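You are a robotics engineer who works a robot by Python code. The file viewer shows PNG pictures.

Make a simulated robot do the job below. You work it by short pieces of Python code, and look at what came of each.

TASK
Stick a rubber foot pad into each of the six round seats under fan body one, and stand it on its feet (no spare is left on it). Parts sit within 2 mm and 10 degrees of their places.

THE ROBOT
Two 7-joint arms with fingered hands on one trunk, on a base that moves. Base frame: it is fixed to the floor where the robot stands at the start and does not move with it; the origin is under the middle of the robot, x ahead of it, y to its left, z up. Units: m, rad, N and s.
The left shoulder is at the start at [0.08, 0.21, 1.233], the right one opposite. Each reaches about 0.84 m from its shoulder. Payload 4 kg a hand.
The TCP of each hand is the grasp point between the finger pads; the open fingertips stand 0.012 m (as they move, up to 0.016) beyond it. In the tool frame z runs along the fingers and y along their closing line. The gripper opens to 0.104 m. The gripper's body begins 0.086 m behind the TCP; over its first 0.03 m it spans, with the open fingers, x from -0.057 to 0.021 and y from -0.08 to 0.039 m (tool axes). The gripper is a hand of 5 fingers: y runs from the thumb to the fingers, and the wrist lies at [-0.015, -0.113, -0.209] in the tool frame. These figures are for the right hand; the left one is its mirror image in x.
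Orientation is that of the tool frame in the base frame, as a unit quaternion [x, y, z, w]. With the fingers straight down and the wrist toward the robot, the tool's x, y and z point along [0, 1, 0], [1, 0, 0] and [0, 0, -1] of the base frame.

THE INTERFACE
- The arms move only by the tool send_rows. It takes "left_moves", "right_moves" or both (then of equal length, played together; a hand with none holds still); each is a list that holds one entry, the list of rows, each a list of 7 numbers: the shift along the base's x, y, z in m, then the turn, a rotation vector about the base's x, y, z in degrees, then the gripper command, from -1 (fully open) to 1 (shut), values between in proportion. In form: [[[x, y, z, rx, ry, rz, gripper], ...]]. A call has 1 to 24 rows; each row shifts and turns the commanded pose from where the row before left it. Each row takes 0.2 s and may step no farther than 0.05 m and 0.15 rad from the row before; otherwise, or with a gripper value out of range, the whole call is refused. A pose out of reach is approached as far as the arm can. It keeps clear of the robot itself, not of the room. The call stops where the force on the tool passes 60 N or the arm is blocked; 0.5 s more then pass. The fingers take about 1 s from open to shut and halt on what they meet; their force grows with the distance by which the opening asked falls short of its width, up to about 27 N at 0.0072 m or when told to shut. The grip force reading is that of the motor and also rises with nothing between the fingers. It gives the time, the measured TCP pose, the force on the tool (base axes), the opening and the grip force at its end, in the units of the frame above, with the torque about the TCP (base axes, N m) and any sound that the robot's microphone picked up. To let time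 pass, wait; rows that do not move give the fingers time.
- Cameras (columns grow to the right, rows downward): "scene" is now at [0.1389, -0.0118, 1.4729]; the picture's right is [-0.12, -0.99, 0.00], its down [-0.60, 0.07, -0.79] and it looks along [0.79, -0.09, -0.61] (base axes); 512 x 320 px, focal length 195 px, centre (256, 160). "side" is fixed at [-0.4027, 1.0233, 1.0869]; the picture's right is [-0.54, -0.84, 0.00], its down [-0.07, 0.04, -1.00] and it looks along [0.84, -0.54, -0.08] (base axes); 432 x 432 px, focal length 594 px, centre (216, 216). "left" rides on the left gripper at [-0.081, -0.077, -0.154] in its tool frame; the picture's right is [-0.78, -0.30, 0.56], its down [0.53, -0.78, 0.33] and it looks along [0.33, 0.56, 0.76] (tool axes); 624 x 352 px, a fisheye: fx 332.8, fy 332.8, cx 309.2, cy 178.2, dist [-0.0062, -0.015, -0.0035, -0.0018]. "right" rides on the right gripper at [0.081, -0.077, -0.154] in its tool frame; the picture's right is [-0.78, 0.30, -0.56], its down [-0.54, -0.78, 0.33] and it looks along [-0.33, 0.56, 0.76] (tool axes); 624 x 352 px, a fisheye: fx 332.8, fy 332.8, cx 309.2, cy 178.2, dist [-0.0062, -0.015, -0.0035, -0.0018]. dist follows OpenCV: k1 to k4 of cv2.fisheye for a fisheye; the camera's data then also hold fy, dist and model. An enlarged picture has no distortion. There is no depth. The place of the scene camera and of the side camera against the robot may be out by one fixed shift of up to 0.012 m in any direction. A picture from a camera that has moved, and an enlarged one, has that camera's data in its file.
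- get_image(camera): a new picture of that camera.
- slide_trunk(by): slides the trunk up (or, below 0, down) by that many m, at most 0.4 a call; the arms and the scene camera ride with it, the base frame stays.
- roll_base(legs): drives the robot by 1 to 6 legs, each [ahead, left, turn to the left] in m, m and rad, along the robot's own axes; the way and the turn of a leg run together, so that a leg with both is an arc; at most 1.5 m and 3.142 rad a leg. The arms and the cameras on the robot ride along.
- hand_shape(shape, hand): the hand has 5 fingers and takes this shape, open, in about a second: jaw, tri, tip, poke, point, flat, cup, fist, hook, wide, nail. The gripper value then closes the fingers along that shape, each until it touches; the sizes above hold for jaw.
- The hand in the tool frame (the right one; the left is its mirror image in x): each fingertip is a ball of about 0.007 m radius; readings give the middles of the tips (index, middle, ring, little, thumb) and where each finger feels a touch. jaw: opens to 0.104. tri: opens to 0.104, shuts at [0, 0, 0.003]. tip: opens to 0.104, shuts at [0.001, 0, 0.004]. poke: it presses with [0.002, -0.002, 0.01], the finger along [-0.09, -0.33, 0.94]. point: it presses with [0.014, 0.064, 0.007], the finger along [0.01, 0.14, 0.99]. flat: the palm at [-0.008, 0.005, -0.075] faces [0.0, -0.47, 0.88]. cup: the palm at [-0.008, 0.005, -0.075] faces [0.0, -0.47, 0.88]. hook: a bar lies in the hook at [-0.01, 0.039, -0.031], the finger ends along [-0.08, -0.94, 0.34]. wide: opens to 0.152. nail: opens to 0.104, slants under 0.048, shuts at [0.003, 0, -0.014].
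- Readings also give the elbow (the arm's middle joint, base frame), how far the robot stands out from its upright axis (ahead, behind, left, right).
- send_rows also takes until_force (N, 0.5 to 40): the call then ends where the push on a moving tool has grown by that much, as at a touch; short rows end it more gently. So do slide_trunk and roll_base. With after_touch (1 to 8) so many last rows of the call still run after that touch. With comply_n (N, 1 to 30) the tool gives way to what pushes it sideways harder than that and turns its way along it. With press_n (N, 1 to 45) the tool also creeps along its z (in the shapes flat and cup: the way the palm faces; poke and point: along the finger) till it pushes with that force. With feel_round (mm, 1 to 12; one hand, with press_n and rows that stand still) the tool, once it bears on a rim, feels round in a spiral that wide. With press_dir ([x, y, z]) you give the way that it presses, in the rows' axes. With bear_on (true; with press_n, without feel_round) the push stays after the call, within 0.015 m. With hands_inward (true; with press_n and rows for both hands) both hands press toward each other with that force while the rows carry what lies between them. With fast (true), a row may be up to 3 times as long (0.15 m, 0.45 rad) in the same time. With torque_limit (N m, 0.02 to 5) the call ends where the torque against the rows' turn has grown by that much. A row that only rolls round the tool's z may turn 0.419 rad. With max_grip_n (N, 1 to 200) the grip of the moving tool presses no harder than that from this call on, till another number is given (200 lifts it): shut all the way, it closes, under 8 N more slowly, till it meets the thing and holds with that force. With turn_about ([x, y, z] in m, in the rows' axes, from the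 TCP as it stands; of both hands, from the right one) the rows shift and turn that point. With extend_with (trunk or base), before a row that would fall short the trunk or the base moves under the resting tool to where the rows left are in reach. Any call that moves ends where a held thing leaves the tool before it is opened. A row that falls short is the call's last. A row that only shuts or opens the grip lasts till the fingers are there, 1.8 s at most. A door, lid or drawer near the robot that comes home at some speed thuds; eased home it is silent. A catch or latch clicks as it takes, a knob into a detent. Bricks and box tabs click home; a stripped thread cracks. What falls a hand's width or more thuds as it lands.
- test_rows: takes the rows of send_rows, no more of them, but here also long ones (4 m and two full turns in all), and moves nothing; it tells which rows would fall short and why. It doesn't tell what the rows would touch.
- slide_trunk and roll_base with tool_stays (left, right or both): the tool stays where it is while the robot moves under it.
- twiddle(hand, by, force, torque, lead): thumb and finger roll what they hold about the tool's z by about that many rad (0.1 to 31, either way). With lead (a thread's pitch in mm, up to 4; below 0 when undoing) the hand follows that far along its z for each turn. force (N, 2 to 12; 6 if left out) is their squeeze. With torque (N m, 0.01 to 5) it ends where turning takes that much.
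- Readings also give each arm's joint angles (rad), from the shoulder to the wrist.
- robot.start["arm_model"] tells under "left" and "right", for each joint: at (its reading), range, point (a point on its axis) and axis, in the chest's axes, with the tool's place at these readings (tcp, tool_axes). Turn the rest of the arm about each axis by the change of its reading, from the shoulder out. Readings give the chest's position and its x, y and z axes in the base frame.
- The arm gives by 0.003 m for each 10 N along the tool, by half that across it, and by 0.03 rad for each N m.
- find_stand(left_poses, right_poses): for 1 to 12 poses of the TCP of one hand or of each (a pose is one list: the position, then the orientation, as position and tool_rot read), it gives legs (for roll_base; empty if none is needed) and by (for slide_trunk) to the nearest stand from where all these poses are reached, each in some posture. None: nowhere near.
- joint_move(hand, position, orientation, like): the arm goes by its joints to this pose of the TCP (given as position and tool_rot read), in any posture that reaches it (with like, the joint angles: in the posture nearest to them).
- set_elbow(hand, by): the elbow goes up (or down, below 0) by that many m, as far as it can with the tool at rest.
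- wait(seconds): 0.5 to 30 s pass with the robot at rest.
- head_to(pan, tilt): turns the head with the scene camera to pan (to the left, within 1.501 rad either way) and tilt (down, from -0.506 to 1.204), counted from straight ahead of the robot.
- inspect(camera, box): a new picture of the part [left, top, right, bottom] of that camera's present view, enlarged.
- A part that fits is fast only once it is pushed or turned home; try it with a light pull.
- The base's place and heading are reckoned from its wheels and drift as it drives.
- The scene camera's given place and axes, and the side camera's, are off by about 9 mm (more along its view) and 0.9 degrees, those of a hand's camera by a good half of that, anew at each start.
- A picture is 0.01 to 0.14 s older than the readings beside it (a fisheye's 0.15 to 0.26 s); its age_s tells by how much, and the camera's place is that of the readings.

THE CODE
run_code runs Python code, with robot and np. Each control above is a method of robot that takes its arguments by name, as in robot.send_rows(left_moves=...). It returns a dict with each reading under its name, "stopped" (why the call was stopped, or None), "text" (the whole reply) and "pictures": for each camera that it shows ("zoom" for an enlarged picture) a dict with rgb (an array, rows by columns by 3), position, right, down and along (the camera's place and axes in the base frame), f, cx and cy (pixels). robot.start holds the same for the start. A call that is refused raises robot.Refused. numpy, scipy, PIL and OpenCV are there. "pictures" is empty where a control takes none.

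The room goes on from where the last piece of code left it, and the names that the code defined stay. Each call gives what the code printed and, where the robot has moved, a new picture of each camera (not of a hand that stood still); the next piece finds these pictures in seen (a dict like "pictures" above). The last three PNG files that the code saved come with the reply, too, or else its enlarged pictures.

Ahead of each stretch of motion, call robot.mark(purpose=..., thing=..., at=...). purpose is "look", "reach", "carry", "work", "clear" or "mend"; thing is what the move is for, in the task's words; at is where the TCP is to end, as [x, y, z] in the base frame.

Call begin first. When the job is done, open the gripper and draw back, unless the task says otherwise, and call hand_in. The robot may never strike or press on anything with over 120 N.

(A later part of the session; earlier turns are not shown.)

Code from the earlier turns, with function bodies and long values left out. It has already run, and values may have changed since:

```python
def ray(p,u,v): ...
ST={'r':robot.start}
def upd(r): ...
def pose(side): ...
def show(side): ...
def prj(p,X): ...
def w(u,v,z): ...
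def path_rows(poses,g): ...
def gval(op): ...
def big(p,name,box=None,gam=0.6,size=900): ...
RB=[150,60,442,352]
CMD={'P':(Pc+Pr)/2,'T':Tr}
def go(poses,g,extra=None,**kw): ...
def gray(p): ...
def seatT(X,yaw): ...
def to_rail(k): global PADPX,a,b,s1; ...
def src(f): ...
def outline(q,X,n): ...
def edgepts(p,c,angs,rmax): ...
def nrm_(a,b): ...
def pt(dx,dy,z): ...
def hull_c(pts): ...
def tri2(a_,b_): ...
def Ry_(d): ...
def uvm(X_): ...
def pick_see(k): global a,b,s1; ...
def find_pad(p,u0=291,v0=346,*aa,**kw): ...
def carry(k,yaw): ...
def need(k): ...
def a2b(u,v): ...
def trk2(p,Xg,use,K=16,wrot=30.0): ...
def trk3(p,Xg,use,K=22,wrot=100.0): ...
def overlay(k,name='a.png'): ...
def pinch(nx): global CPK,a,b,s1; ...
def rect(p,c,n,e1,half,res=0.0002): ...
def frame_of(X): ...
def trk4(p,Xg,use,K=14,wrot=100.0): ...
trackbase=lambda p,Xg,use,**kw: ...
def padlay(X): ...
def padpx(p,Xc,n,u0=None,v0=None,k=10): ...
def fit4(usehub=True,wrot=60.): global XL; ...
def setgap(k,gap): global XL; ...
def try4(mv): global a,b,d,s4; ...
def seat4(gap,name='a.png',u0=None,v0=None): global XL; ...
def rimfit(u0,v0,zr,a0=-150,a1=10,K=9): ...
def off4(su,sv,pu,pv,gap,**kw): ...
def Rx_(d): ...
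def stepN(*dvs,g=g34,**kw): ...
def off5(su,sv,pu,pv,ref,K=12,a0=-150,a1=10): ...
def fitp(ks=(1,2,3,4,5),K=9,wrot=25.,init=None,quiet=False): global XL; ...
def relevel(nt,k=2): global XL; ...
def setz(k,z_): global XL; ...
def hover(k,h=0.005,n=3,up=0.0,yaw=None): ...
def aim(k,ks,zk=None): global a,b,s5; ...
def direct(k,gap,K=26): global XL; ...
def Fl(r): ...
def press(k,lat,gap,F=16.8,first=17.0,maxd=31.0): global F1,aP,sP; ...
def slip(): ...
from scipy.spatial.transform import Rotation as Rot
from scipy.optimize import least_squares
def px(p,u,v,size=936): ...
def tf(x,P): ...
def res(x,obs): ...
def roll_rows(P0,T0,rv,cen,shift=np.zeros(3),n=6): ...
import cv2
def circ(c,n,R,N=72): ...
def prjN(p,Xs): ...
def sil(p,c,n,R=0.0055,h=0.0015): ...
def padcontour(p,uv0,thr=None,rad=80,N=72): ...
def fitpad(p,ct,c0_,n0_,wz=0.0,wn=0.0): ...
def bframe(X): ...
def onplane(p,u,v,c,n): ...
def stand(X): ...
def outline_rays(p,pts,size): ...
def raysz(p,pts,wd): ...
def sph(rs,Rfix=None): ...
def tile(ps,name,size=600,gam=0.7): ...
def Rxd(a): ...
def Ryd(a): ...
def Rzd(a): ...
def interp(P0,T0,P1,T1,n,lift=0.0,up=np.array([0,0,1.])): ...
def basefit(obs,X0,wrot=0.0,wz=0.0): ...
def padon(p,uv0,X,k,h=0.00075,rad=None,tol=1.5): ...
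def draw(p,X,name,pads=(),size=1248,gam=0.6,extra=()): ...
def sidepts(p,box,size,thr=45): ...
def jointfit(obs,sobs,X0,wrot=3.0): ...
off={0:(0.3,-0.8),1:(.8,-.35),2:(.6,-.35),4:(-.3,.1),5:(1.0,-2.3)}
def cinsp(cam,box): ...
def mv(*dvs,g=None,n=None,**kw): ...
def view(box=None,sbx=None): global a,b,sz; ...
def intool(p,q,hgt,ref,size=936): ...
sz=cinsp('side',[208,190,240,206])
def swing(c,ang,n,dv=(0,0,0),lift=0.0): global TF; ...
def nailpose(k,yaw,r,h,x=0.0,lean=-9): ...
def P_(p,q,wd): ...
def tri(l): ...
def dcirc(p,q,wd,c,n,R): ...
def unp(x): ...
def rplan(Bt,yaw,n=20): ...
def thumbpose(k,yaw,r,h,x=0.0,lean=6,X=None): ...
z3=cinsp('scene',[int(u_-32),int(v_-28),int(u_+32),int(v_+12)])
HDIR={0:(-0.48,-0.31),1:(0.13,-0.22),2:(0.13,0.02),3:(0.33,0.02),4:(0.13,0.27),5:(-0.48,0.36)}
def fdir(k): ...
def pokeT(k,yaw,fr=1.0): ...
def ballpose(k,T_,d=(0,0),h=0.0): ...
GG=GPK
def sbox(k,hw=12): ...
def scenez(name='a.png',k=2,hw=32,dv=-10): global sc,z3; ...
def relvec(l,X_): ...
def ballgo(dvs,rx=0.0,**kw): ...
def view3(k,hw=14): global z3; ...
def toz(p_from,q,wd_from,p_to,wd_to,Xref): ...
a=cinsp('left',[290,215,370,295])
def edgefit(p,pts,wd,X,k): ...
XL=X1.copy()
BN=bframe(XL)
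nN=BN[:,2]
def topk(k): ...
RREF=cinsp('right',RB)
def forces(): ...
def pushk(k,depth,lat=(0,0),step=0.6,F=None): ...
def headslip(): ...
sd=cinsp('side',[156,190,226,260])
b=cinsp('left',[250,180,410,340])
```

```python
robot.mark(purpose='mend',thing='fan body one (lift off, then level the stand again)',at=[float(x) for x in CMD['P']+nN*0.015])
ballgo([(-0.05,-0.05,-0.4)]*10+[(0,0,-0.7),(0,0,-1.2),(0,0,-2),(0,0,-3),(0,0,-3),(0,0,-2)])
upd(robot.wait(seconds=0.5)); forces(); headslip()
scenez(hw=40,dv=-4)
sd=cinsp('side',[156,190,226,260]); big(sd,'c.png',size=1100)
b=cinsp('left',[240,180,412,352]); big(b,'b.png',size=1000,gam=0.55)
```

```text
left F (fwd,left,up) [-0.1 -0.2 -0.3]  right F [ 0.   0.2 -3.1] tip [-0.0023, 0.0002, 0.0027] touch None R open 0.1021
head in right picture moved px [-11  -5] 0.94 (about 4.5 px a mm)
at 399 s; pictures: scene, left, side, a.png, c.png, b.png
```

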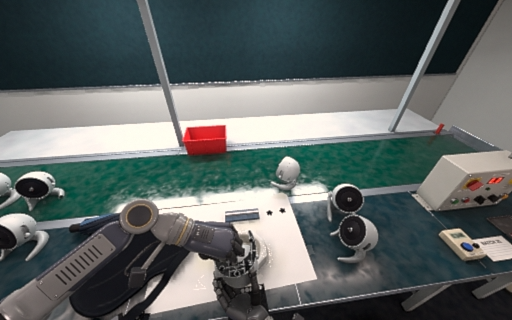

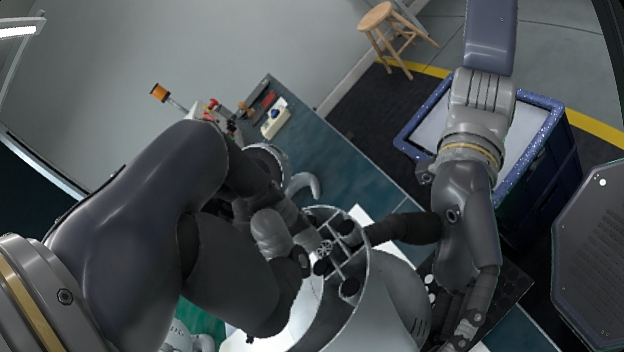

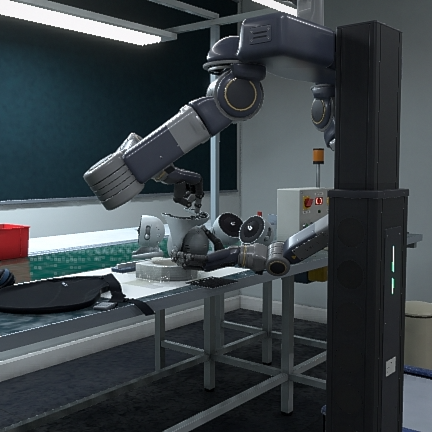

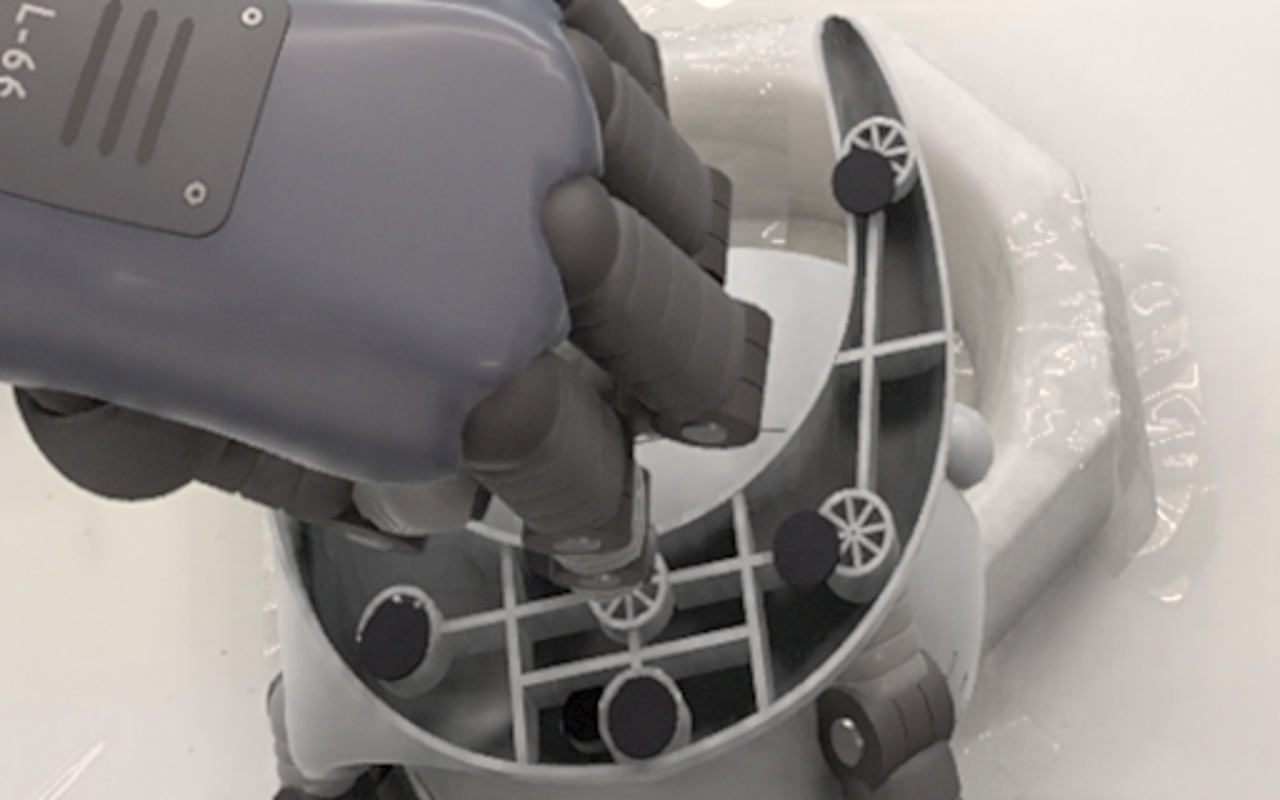

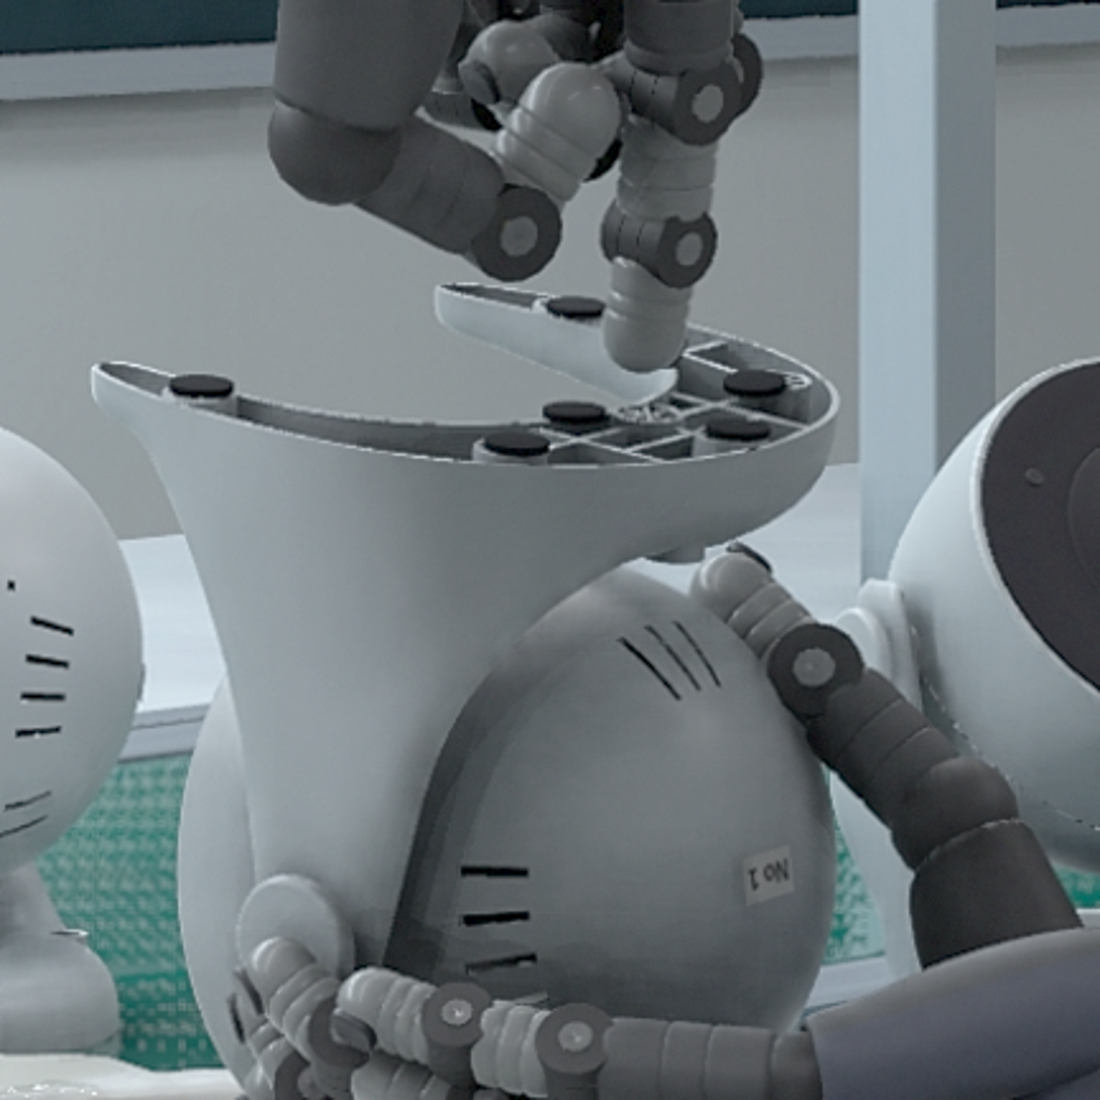

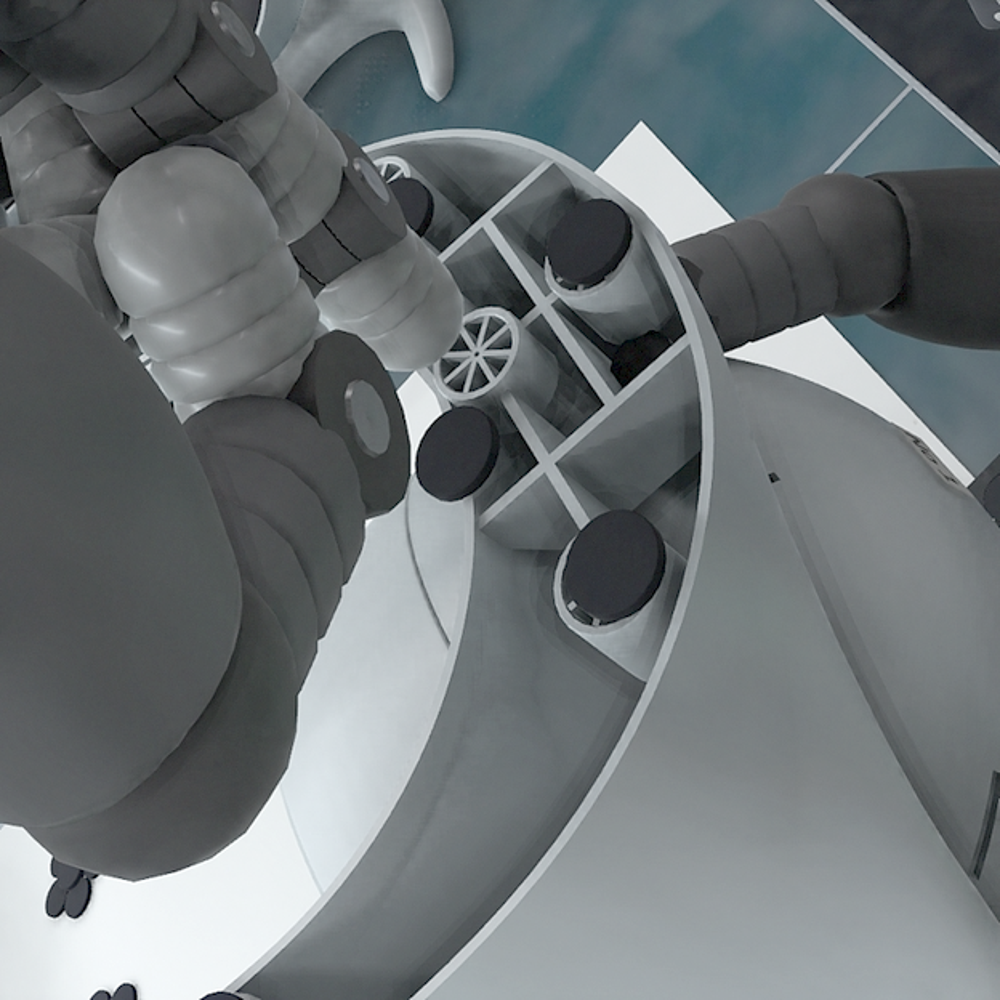

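```python
LAYB=(XL-XL[3])@BN*1e3
LAYB[10]=(8.8,-18.7,-1.4); LAYB[11]=(8.4,18.6,-1.4); LAYB[:6,2]=0
def place(x):
    return np.array(w(*(x[:3]*1e-3)))+Rot.from_euler('ZYX',[x[3],x[4],x[5]],degrees=True).apply(LAYB*1e-3)
def multifit(sets,x0,wrot=0.0):
    """sets: (picture, shown width, {index or (index,dfwd,dleft,dup): pixel}, sigma mm, free shift?)"""
    nf=sum(1 for s_ in sets if s_[4])
    def f(x):
        X=place(x); B_=Rot.from_euler('ZYX',x[3:6],degrees=True).as_matrix(); r=[]; j=6
        for p,wd,pts,sg,free in sets:
            sh=np.zeros(2)
            if free: sh=x[j:j+2]; j+=2; r+=list(sh/4.0)
            for i,q in pts.items():
                Pt=X[i] if isinstance(i,int) else X[i[0]]+B_@np.array(i[1:])*1e-3
                mm=np.linalg.norm(Pt-p['position'])/p['f']*1e3
                r+=list(((np.array(prj(p,Pt))-P_(p,q,wd))*mm+sh)/sg)
        return np.r_[r,wrot*(x[3:6]-x0[3:6])]
    s_=least_squares(f,np.r_[x0[:6],np.zeros(2*nf)]); x=s_.x
    print('seat3',np.round(x[:3],1),'yaw,pitch(front down +),roll(right down +)',np.round(x[3:6],1),'shifts',np.round(x[6:],1),'rms',round(np.sqrt(np.mean(s_.fun**2)),2),'max',round(np.abs(s_.fun).max(),1))
    return place(x),x[:6]
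XP=np.r_[uvm(XL[3]),18,-9,-4]
XL,XP=multifit([(b,1000,{2:(478,355),6:(548,462),11:(612,404),10:(485,223),9:(542,305)},0.25,False),
                (z3,1280,{4:(852,531),5:(878,152),7:(746,562),6:(511,613),8:(869,350),10:(753,632),11:(517,680)},0.3,True),
                (sd,1100,{(0,.3,-.8,1.5):(200,382),(3,-.75,-.55,1.5):(738,425),2:(647,411)},0.3,True)],XP)
BN=bframe(XL); nN=BN[:,2]; TF=np.c_[BN[:,0],BN[:,1],-nN]
for k,q,h in ((1,(612,560),.75),(2,(455,452),-.35),(3,(587,238),.75)):
    o=padon(b,px(b,*q,1000),XL,k,h=h*1e-3); off[k]=o[0]; print(k,o[:3])
def pl(p,q,wd,h,ref,qref,k):
    """place (fwd,left) from seat k of pixel q at height h, taken against a known point"""
    A_=onplane(p,*P_(p,q,wd),XL[k]+nN*h*1e-3,nN); R_=onplane(p,*P_(p,qref,wd),XL[ref],nN)
    return np.round(((A_-R_+XL[ref]-XL[k])@BN*1e3)[:2],1)
off[4]=pl(z3,(806,548),1280,0.9,4,(852,531),4); off[5]=pl(z3,(863,180),1280,0.9,5,(878,152),5); print(off[4],off[5])
print('inner wall by pad 2',[pl(b,q,1000,-0.9,2,(478,355),2) for q in [(428,375),(440,400),(465,505),(468,560)]])
print('inner wall by pad 5',[pl(z3,q,1280,-0.9,5,(878,152),5) for q in [(836,140),(846,222),(850,280)]],'outer',[pl(z3,q,1280,-0.9,5,(878,152),5) for q in [(897,90),(918,150),(936,230)]])
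```

```text
seat3 [961.6 -84.9 952.4] yaw,pitch(front down +),roll(right down +) [20.9 -9.2 -5.6] shifts [-5.9  4.5  1.8 -0.5] rms 0.87 max 2.4
1 (array([-1.92,  0.45]), 54, np.float64(0.11))
2 (array([ 8.08, 10.  ]), 54, np.float64(0.15))
3 (array([-0.46, -1.34]), 47, np.float64(0.44))
[-1.3  7.5] [-4.5  3.2]
inner wall by pad 2 [array([ 7. , -3.9]), array([7.1, 0.7]), array([10.3, 16. ]), array([12.8, 22.4])]
inner wall by pad 5 [array([3.8, 6.8]), array([-10.1,   7.2]), array([-19.5,   8. ])] outer [array([10.2, -4.9]), array([-0.7, -6.8]), array([-14.4,  -7.5])]
at 399 s; pictures: none, as the robot has not moved
```

```python
MID=np.array([-0.0023,-0.0003,-0.0078])     # middle between the nail tips, tool frame
def pinchpose(k,d,h,yaw,lean):
    T0_=seatT(XL,yaw); T_=T0_@Rxd(lean)
    return XL[k]+BN@np.array([d[0],d[1],h])*1e-3-T_@MID,T_,T0_
Pp,Tp,T0p=pinchpose(2,(7.6,10.4),46,-40,8)
robot.mark(purpose='mend',thing='foot pad 2 (pick it up from beside its seat)',at=[float(x) for x in pinchpose(2,(7.6,10.4),0,-40,8)[0]])
lp=interp(CMD['P'],CMD['T'],Pp,Tp,15,lift=0.012)
rows=path_rows([(CMD['P'],CMD['T'])]+lp,GG); print(np.round(np.abs(np.array(rows)).max(0),3))
t=robot.test_rows(left_moves=[rows])['text']; print(t[:200])
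if 'every row' in t:
    r=go(lp,GG); print(r['stopped'])
    r=upd(robot.hand_shape(shape='nail',hand='left'))
    b=cinsp('left',[220,150,422,352]); big(b,'b.png',size=1100,gam=0.55)
    sd=cinsp('side',[156,180,226,250]); big(sd,'c.png',size=1100); show('left')
```

```text
[0.    0.001 0.003 1.358 1.769 7.116 0.346]
every row is in reach
left fingertips at the last pose, as now bent (base frame): [[0.953, 0.237, 0.99], [0.95, 0.248, 1.04], [0.952, 0.264, 1.048], [0.954, 0.276, 1.056], [0.947, 0.233, 1.034]]
None
left {'position': [0.9545, 0.238, 0.9934], 'tool_rot': [0.817, 0.576, 0.027, 0.013], 'wrist_force': [0.3, -1.1, -0.5], 'ft_torque': [0.01, 0.01, -0.01], 'opening': 0.0953, 'grip_force': 0.2, 'shape': 'nail', 'fingertips': [[0.0005, 0.0523, 0.0032], [0.0089, -0.0039, -0.047], [0.0257, -0.0074, -0.0548], [0.0359, -0.0089, -0.0618], [-0.0001, -0.0557, 0.0027]], 'joint angles': [0.668, 1.114, -1.52, 2.26, 0.696, -1.44, 0.812], 'elbow': [0.7596, 0.5576, 1.0956]}
at 405 s; pictures: scene, left, side, b.png, c.png
```

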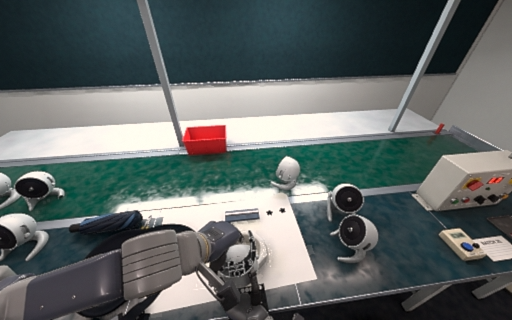

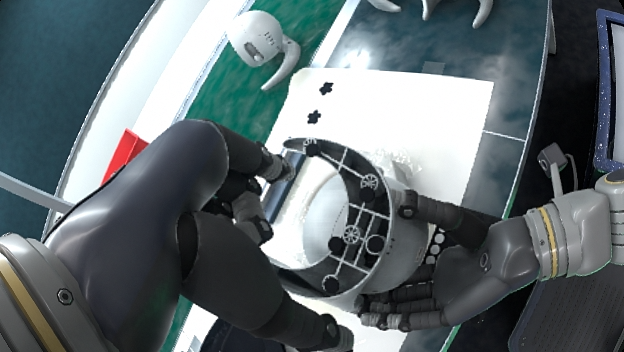

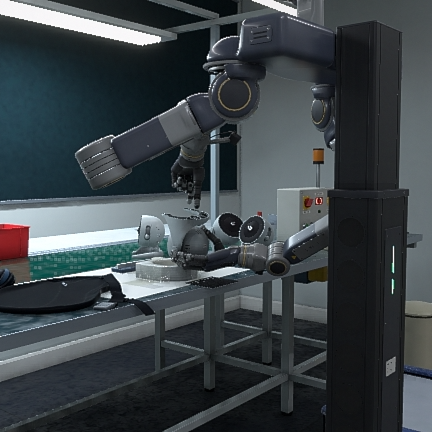

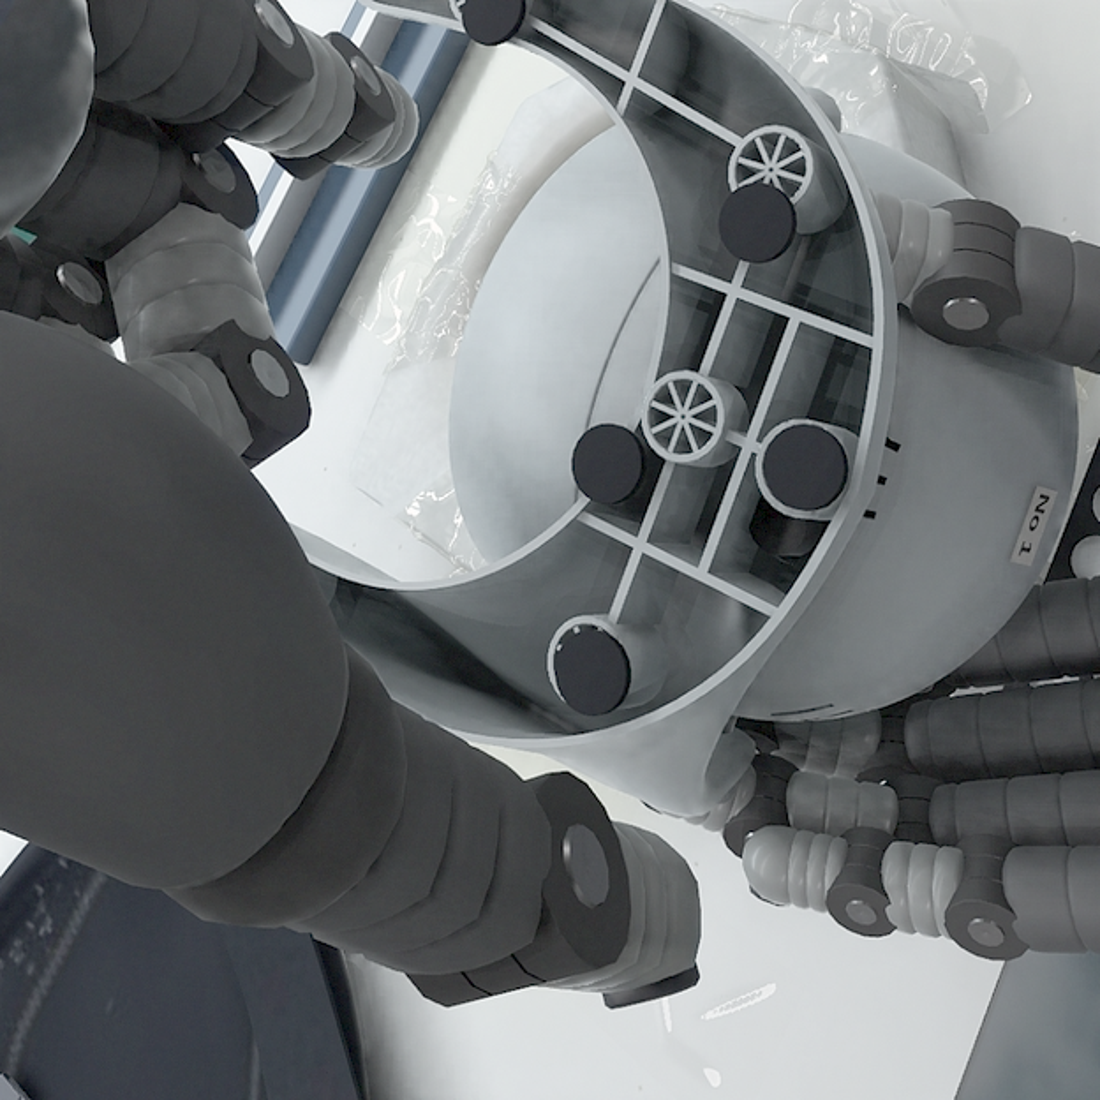

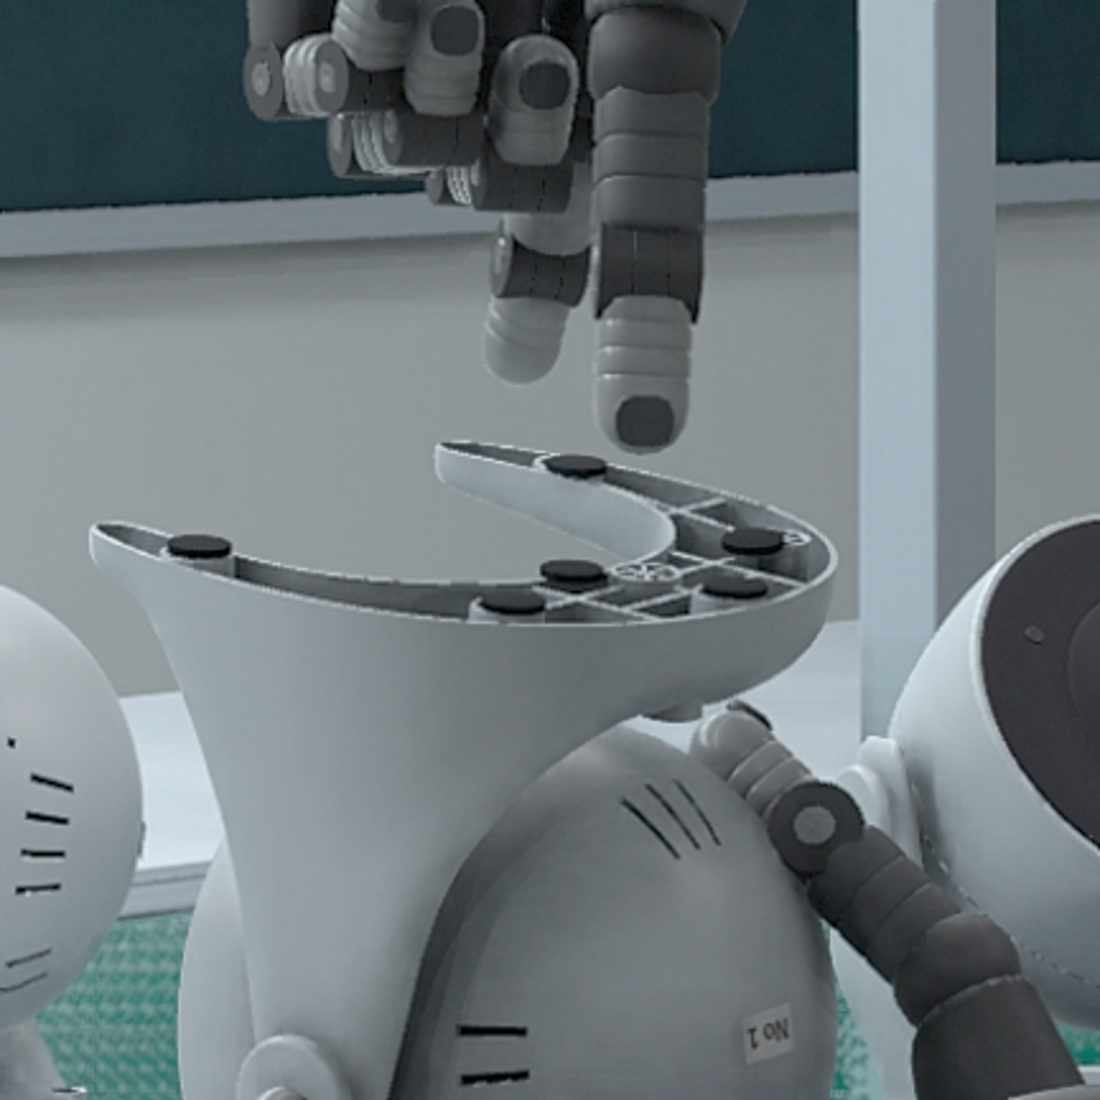

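```python
XL,XP=multifit([(b,1100,{2:(682,416),4:(770,168),6:(639,544),7:(733,290),11:(704,575),10:(795,313),9:(750,445),8:(634,80)},0.2,False),
                (sd,1100,{(0,.3,-.8,1.5):(199,543),(3,-.75,-.55,1.5):(735,583),2:(645,573)},0.25,True)],XP)
BN=bframe(XL); nN=BN[:,2]; TF=np.c_[BN[:,0],BN[:,1],-nN]
for k,q,h in ((1,(591,668),.75),(2,(607,462),-.35),(3,(803,466),.75),(4,(757,222),.3)):
    o=padon(b,px(b,*q,1100),XL,k,h=h*1e-3); off[k]=o[0]; print(k,o[:3])
d,e=relvec([(b,(682,416),(607,462),1100),(sd,(645,573),(573,568),1100)],XL[2]); print('pad 2 top from hub 2',np.round(d@BN,2),e)
print('wall',[pl(b,q,1100,-0.9,2,(682,416),2) for q in [(645,390),(578,500),(560,525)]])
```

```text
seat3 [960.7 -82.3 955. ] yaw,pitch(front down +),roll(right down +) [21.5 -8.5 -4.9] shifts [2.7 2.1] rms 1.23 max 4.3
1 (array([-1.5 ,  0.43]), 59, np.float64(0.04))
2 (array([ 8.23, 10.31]), 41, np.float64(0.06))
3 (array([-0.68, -0.28]), 72, np.float64(0.1))
4 (array([-0.97,  7.76]), 62, np.float64(0.08))
pad 2 top from hub 2 [ 7.71 10.    0.9 ] [ 0.04 -0.   -0.03 -0.02]
wall [array([ 7.1, -1.2]), array([10.8, 16.8]), array([12. , 21.2])]
at 405 s; pictures: none, as the robot has not moved
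```

```python
GG=gval(0.017)
Pp,Tp,T0p=pinchpose(2,(7.5,10.7),5.5,-40,8)
lp=interp(CMD['P'],CMD['T'],Pp,Tp,8)
r=go(lp,list(np.linspace(-0.2,GG,4))+[GG]*4); print(r['stopped'])
TF=T0p.copy(); SBX=sbox(2); PB=[262,195,332,265]
view(box=PB); show('left')
```

```text
None
[0.96, 0.241, 0.9551] F [-0.04, -0.17, 0.11] op 0.0173 touch None cmd err [0.8 0.1 0.7]
left {'position': [0.96, 0.241, 0.9551], 'tool_rot': [0.812, 0.583, 0.019, 0.004], 'wrist_force': [-0.3, 0.3, 0.3], 'mean force': [-0.04, -0.17, 0.11], 'ft_torque': [0.01, 0.01, 0.04], 'opening': 0.0173, 'grip_force': 0.2, 'shape': 'nail', 'fingertips': [[-0.0026, 0.0159, -0.0127], [0.0094, -0.0032, -0.047], [0.0246, -0.0075, -0.0559], [0.036, -0.0074, -0.062], [-0.002, -0.0174, -0.0152]], 'joint angles': [0.71, 1.058, -1.648, 2.203, 0.6, -1.354, 0.808], 'elbow': [0.7452, 0.5557, 1.0817]}
at 409 s; pictures: scene, left, side, a.png, c.png
```

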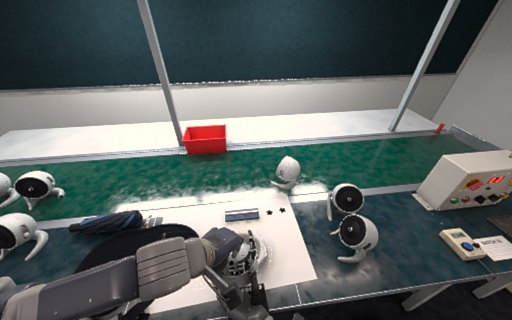

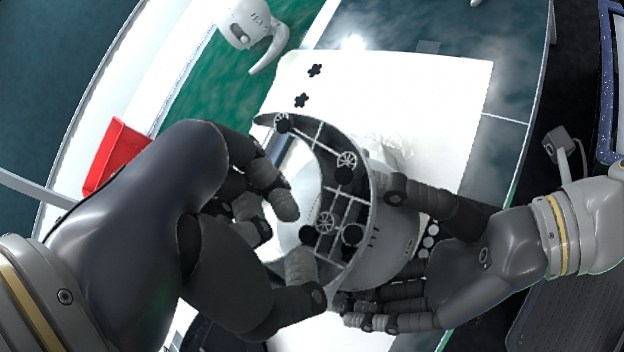

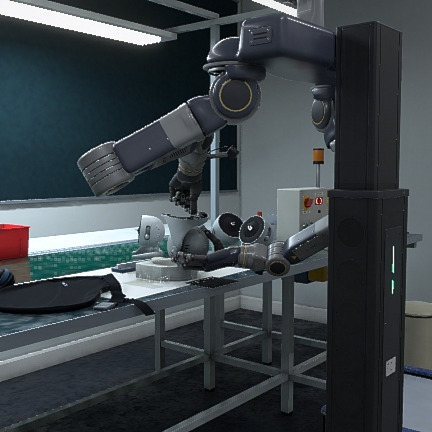

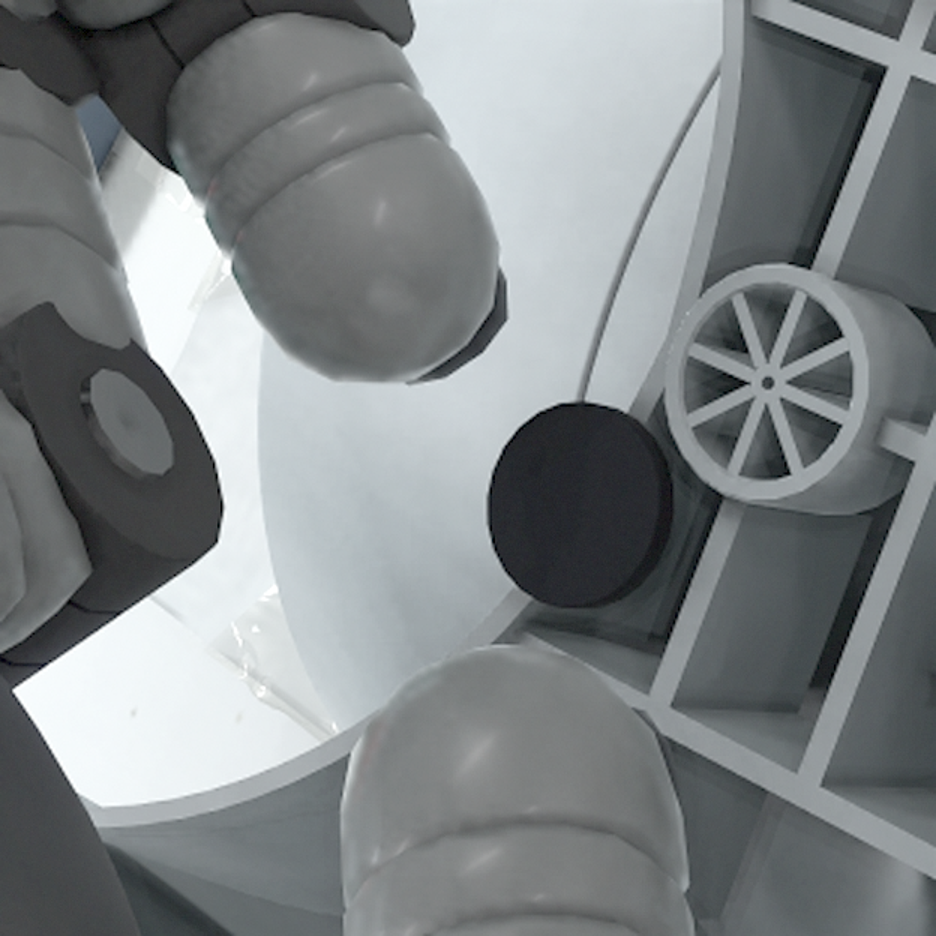

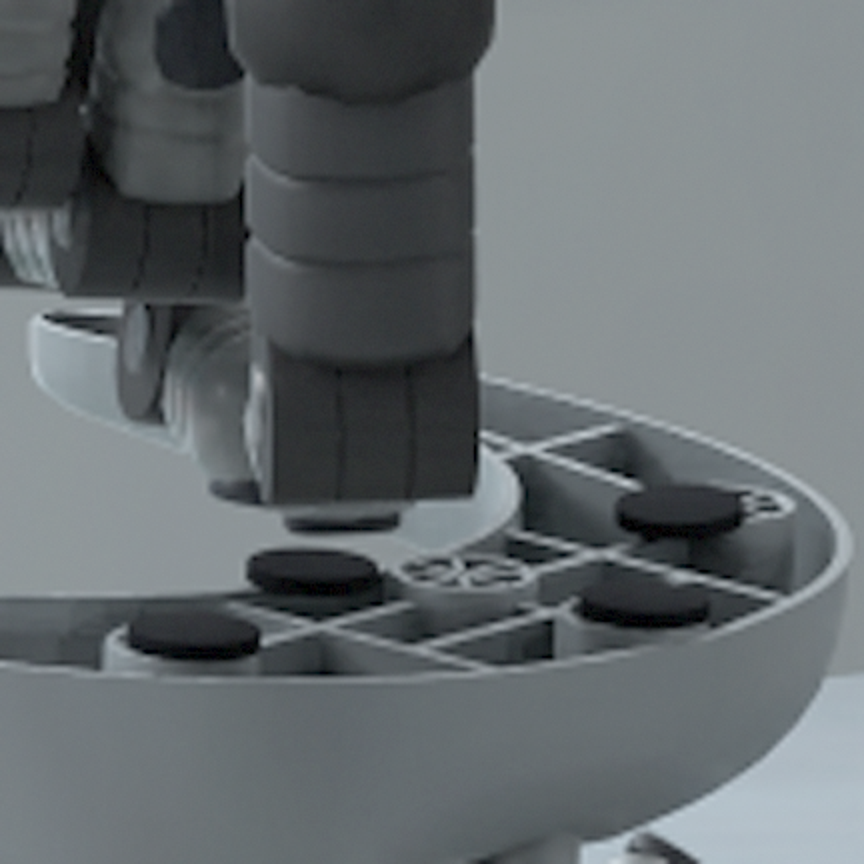

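```python
PL,TL=pose('left'); tips=np.array(ST['r']['left_fingertips'])
def vis(p,q,wd,tip):
    """point on the ray through pixel q that is nearest to the read fingertip"""
    o,d_=ray(p,*P_(p,q,wd)); d_=d_/np.linalg.norm(d_); X_=PL+TL@tip
    return o+d_*((X_-o)@d_)
ib=vis(a,(366,250),936,tips[0]); tb=vis(a,(516,812),936,tips[4])
print('index vis',np.round((ib-PL)@TL*1e3,1),tips[0],'thumb vis',np.round((tb-PL)@TL*1e3,1),tips[4])
heel=tb+TL@np.array([0,-0.001,0.0083])
for gap in (7.4,7.9,8.4):
    pt=onplane(a,*px(a,572,503),heel-nN*(gap-1.5)*1e-3,nN)
    mid=(ib+tb)/2+TL@np.array([0,0,0.006])
    print(gap,'pad from nails middle (x,y,down)',np.round((pt-mid)@TF*1e3,1))
print('side: pad right of middle', np.round(np.array([np.array(prj(sz,X_))*2 for X_ in (ib,tb,mid,pt)])))
```

```text
index vis [ -3.1  16.6 -12.9] [-0.0026  0.0159 -0.0127] thumb vis [ -3.1 -16.9 -14.8] [-0.002  -0.0174 -0.0152]
7.4 pad from nails middle (x,y,down) [-2.1  1.4  4.7]
7.9 pad from nails middle (x,y,down) [-1.8  1.6  5.2]
8.4 pad from nails middle (x,y,down) [-1.6  1.8  5.7]
side: pad right of middle [[248. 408.]
 [330. 427.]
 [288. 490.]
 [299. 551.]]
at 409 s; pictures: none, as the robot has not moved
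```

```python
mv((-0.9,0.3,2.0),(-0.9,0.4,2.2),(0,0,1.5))
mv(*[(0,0,0.35)]*9,until_force=0.8)
view(box=PB); forces(); print(ST['r'].get('left_touch'))
```

```text
[0.9584, 0.2387, 0.9476] F [0.12, 0.29, 0.25] op 0.0173 touch None cmd err [-0.3 -2.6 -1. ]
left F (fwd,left,up) [0.3 0.2 0.2]  right F [-0.6  0.1 -3.2] tip [-0.0026, 0.0159, -0.0127] touch None R open 0.1007
None
at 413 s; pictures: scene, left, side, a.png, c.png
```

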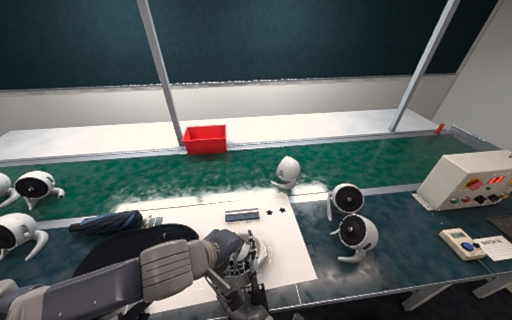

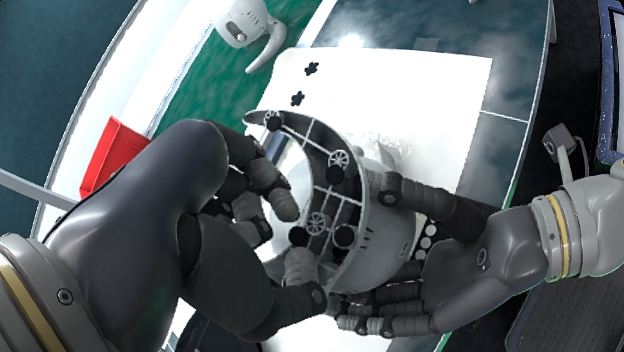

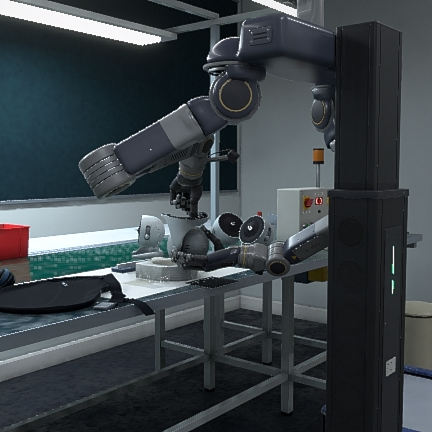

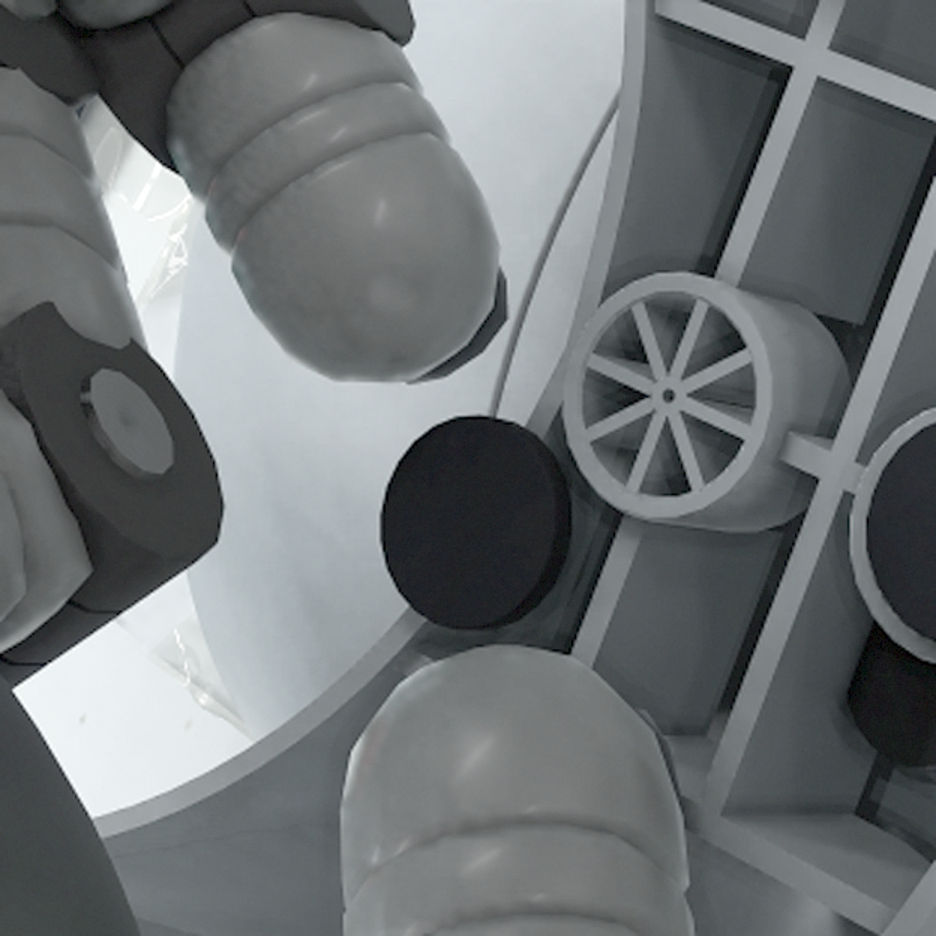

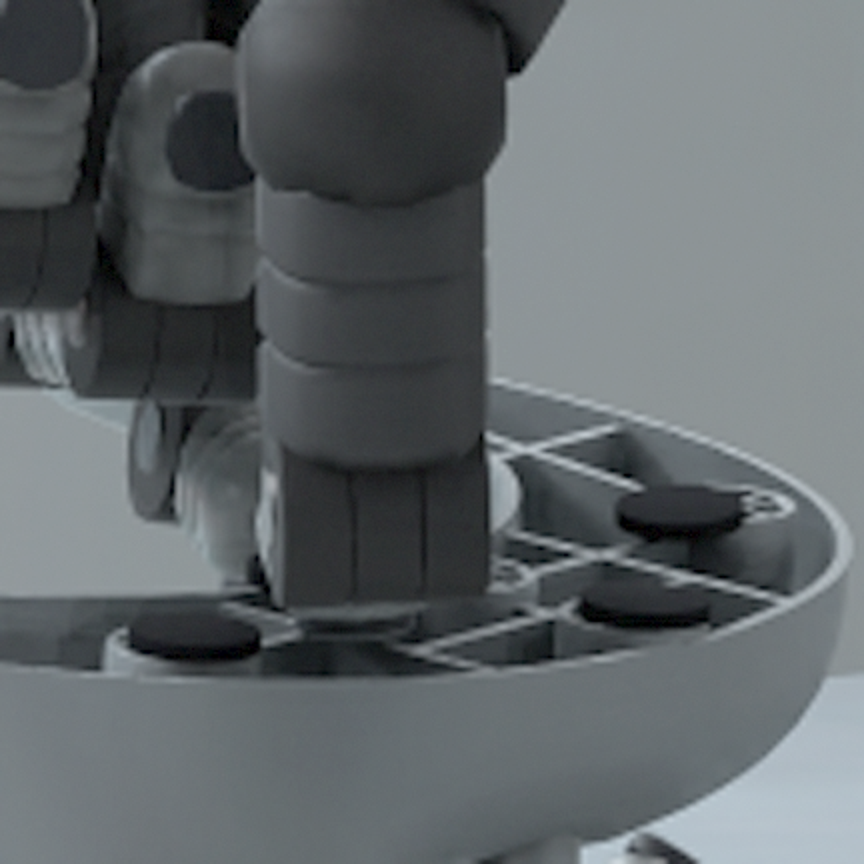

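```python
def padrel(q,gap,ptop=1.5):
    global PL,TL,tips
    PL,TL=pose('left'); tips=np.array(ST['r']['left_fingertips'])
    ib=vis(a,(366,250),936,tips[0]); tb=vis(a,(516,812),936,tips[4]); heel=tb+TL@np.array([0,-0.001,0.0083])
    pt=onplane(a,*px(a,*q),heel-nN*(gap-ptop)*1e-3,nN); mid=(ib+tb)/2+TL@np.array([0,0,0.006])
    return np.round((pt-mid)@TF*1e3,1)
print(padrel((468,521),0.3))
mv(*[(0,0.15,0.3)]*6,until_force=0.8)
view(box=PB); forces(); print(ST['r'].get('left_touch'))
```

```text
[ 0.4  1.  -2.4]
STOPPED: stopped in row 3 (left hand): the force on the tool changed by as much as was asked; the commanded pose now lies on the row's line, as far along as the tool got
STOP stopped in row 3 (left hand): the force on the tool changed by as much as was asked; the commanded pose now lies on the row's line, as far along as the tool got
[0.9618, 0.2395, 0.9467] F [-0.43, -0.25, 1.67] op 0.0168 touch [None, None, None, None, [0.0016, -0.0106, -0.0075]] cmd err [ 0.1 -0.1  0.1]
left F (fwd,left,up) [-0.2 -0.2  1.7]  right F [-0.7  0.7 -3.3] tip [-0.0026, 0.0159, -0.0127] touch None R open 0.1009
[None, None, None, None, [0.0016, -0.0106, -0.0075]]
at 415 s; pictures: scene, side, a.png, c.png
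```

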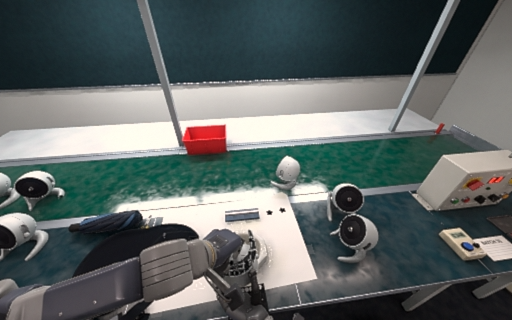

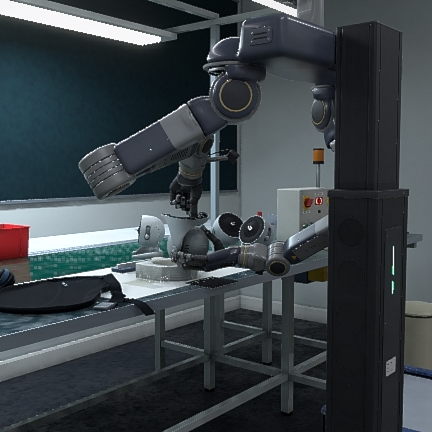

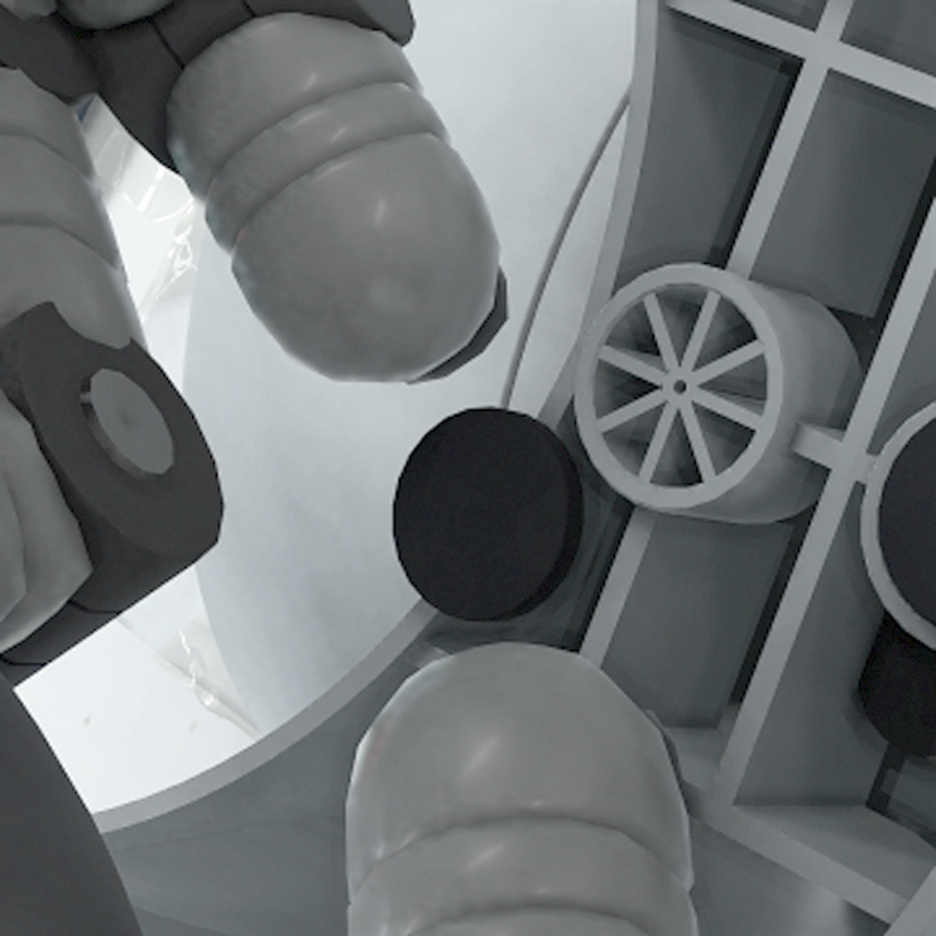

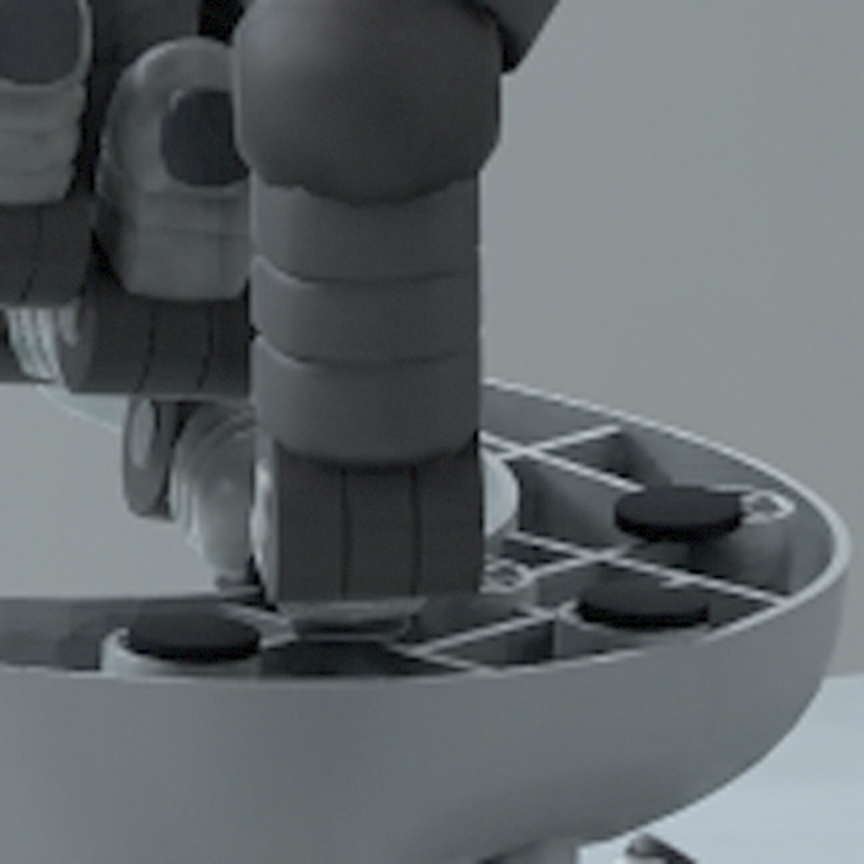

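```python
print(padrel((480,513),0.0))
gs=[gval(0.013),gval(0.010),gval(0.007),gval(0.004),1,1,1]
r=mv((0,0,-0.15),(0,0,-0.15),(0,0,-0.15),(0,0,0),(0,0,0),(0,0,0),(0,0,0),g=gs,max_grip_n=5)
GG=1
view(box=PB); show('left')
```

```text
[-0.6  0.9 -2.6]
[0.962, 0.2394, 0.947] F [-0.48, 0.16, 1.65] op 0.0071 touch [[-0.0035, 0.0034, -0.0104], None, None, None, [-0.0028, -0.0058, -0.0081]] cmd err [0.  0.1 0.3]
left {'position': [0.962, 0.2394, 0.947], 'tool_rot': [0.812, 0.584, 0.019, 0.005], 'wrist_force': [-0.5, -0.2, 1.3], 'mean force': [-0.48, 0.16, 1.65], 'ft_torque': [0.0, 0.01, 0.02], 'opening': 0.0071, 'grip_force': 3.1, 'shape': 'nail', 'fingertips': [[-0.0045, 0.01, -0.0141], [0.0096, -0.0024, -0.0549], [0.0254, -0.0058, -0.0629], [0.036, -0.0073, -0.068], [-0.0028, -0.0111, -0.0149]], 'touch': [[-0.0035, 0.0034, -0.0104], None, None, None, [-0.0028, -0.0058, -0.0081]], 'joint angles': [0.712, 1.04, -1.67, 2.187, 0.572, -1.337, 0.806], 'elbow': [0.7437, 0.5543, 1.0775]}
at 417 s; pictures: scene, left, side, a.png, c.png
```

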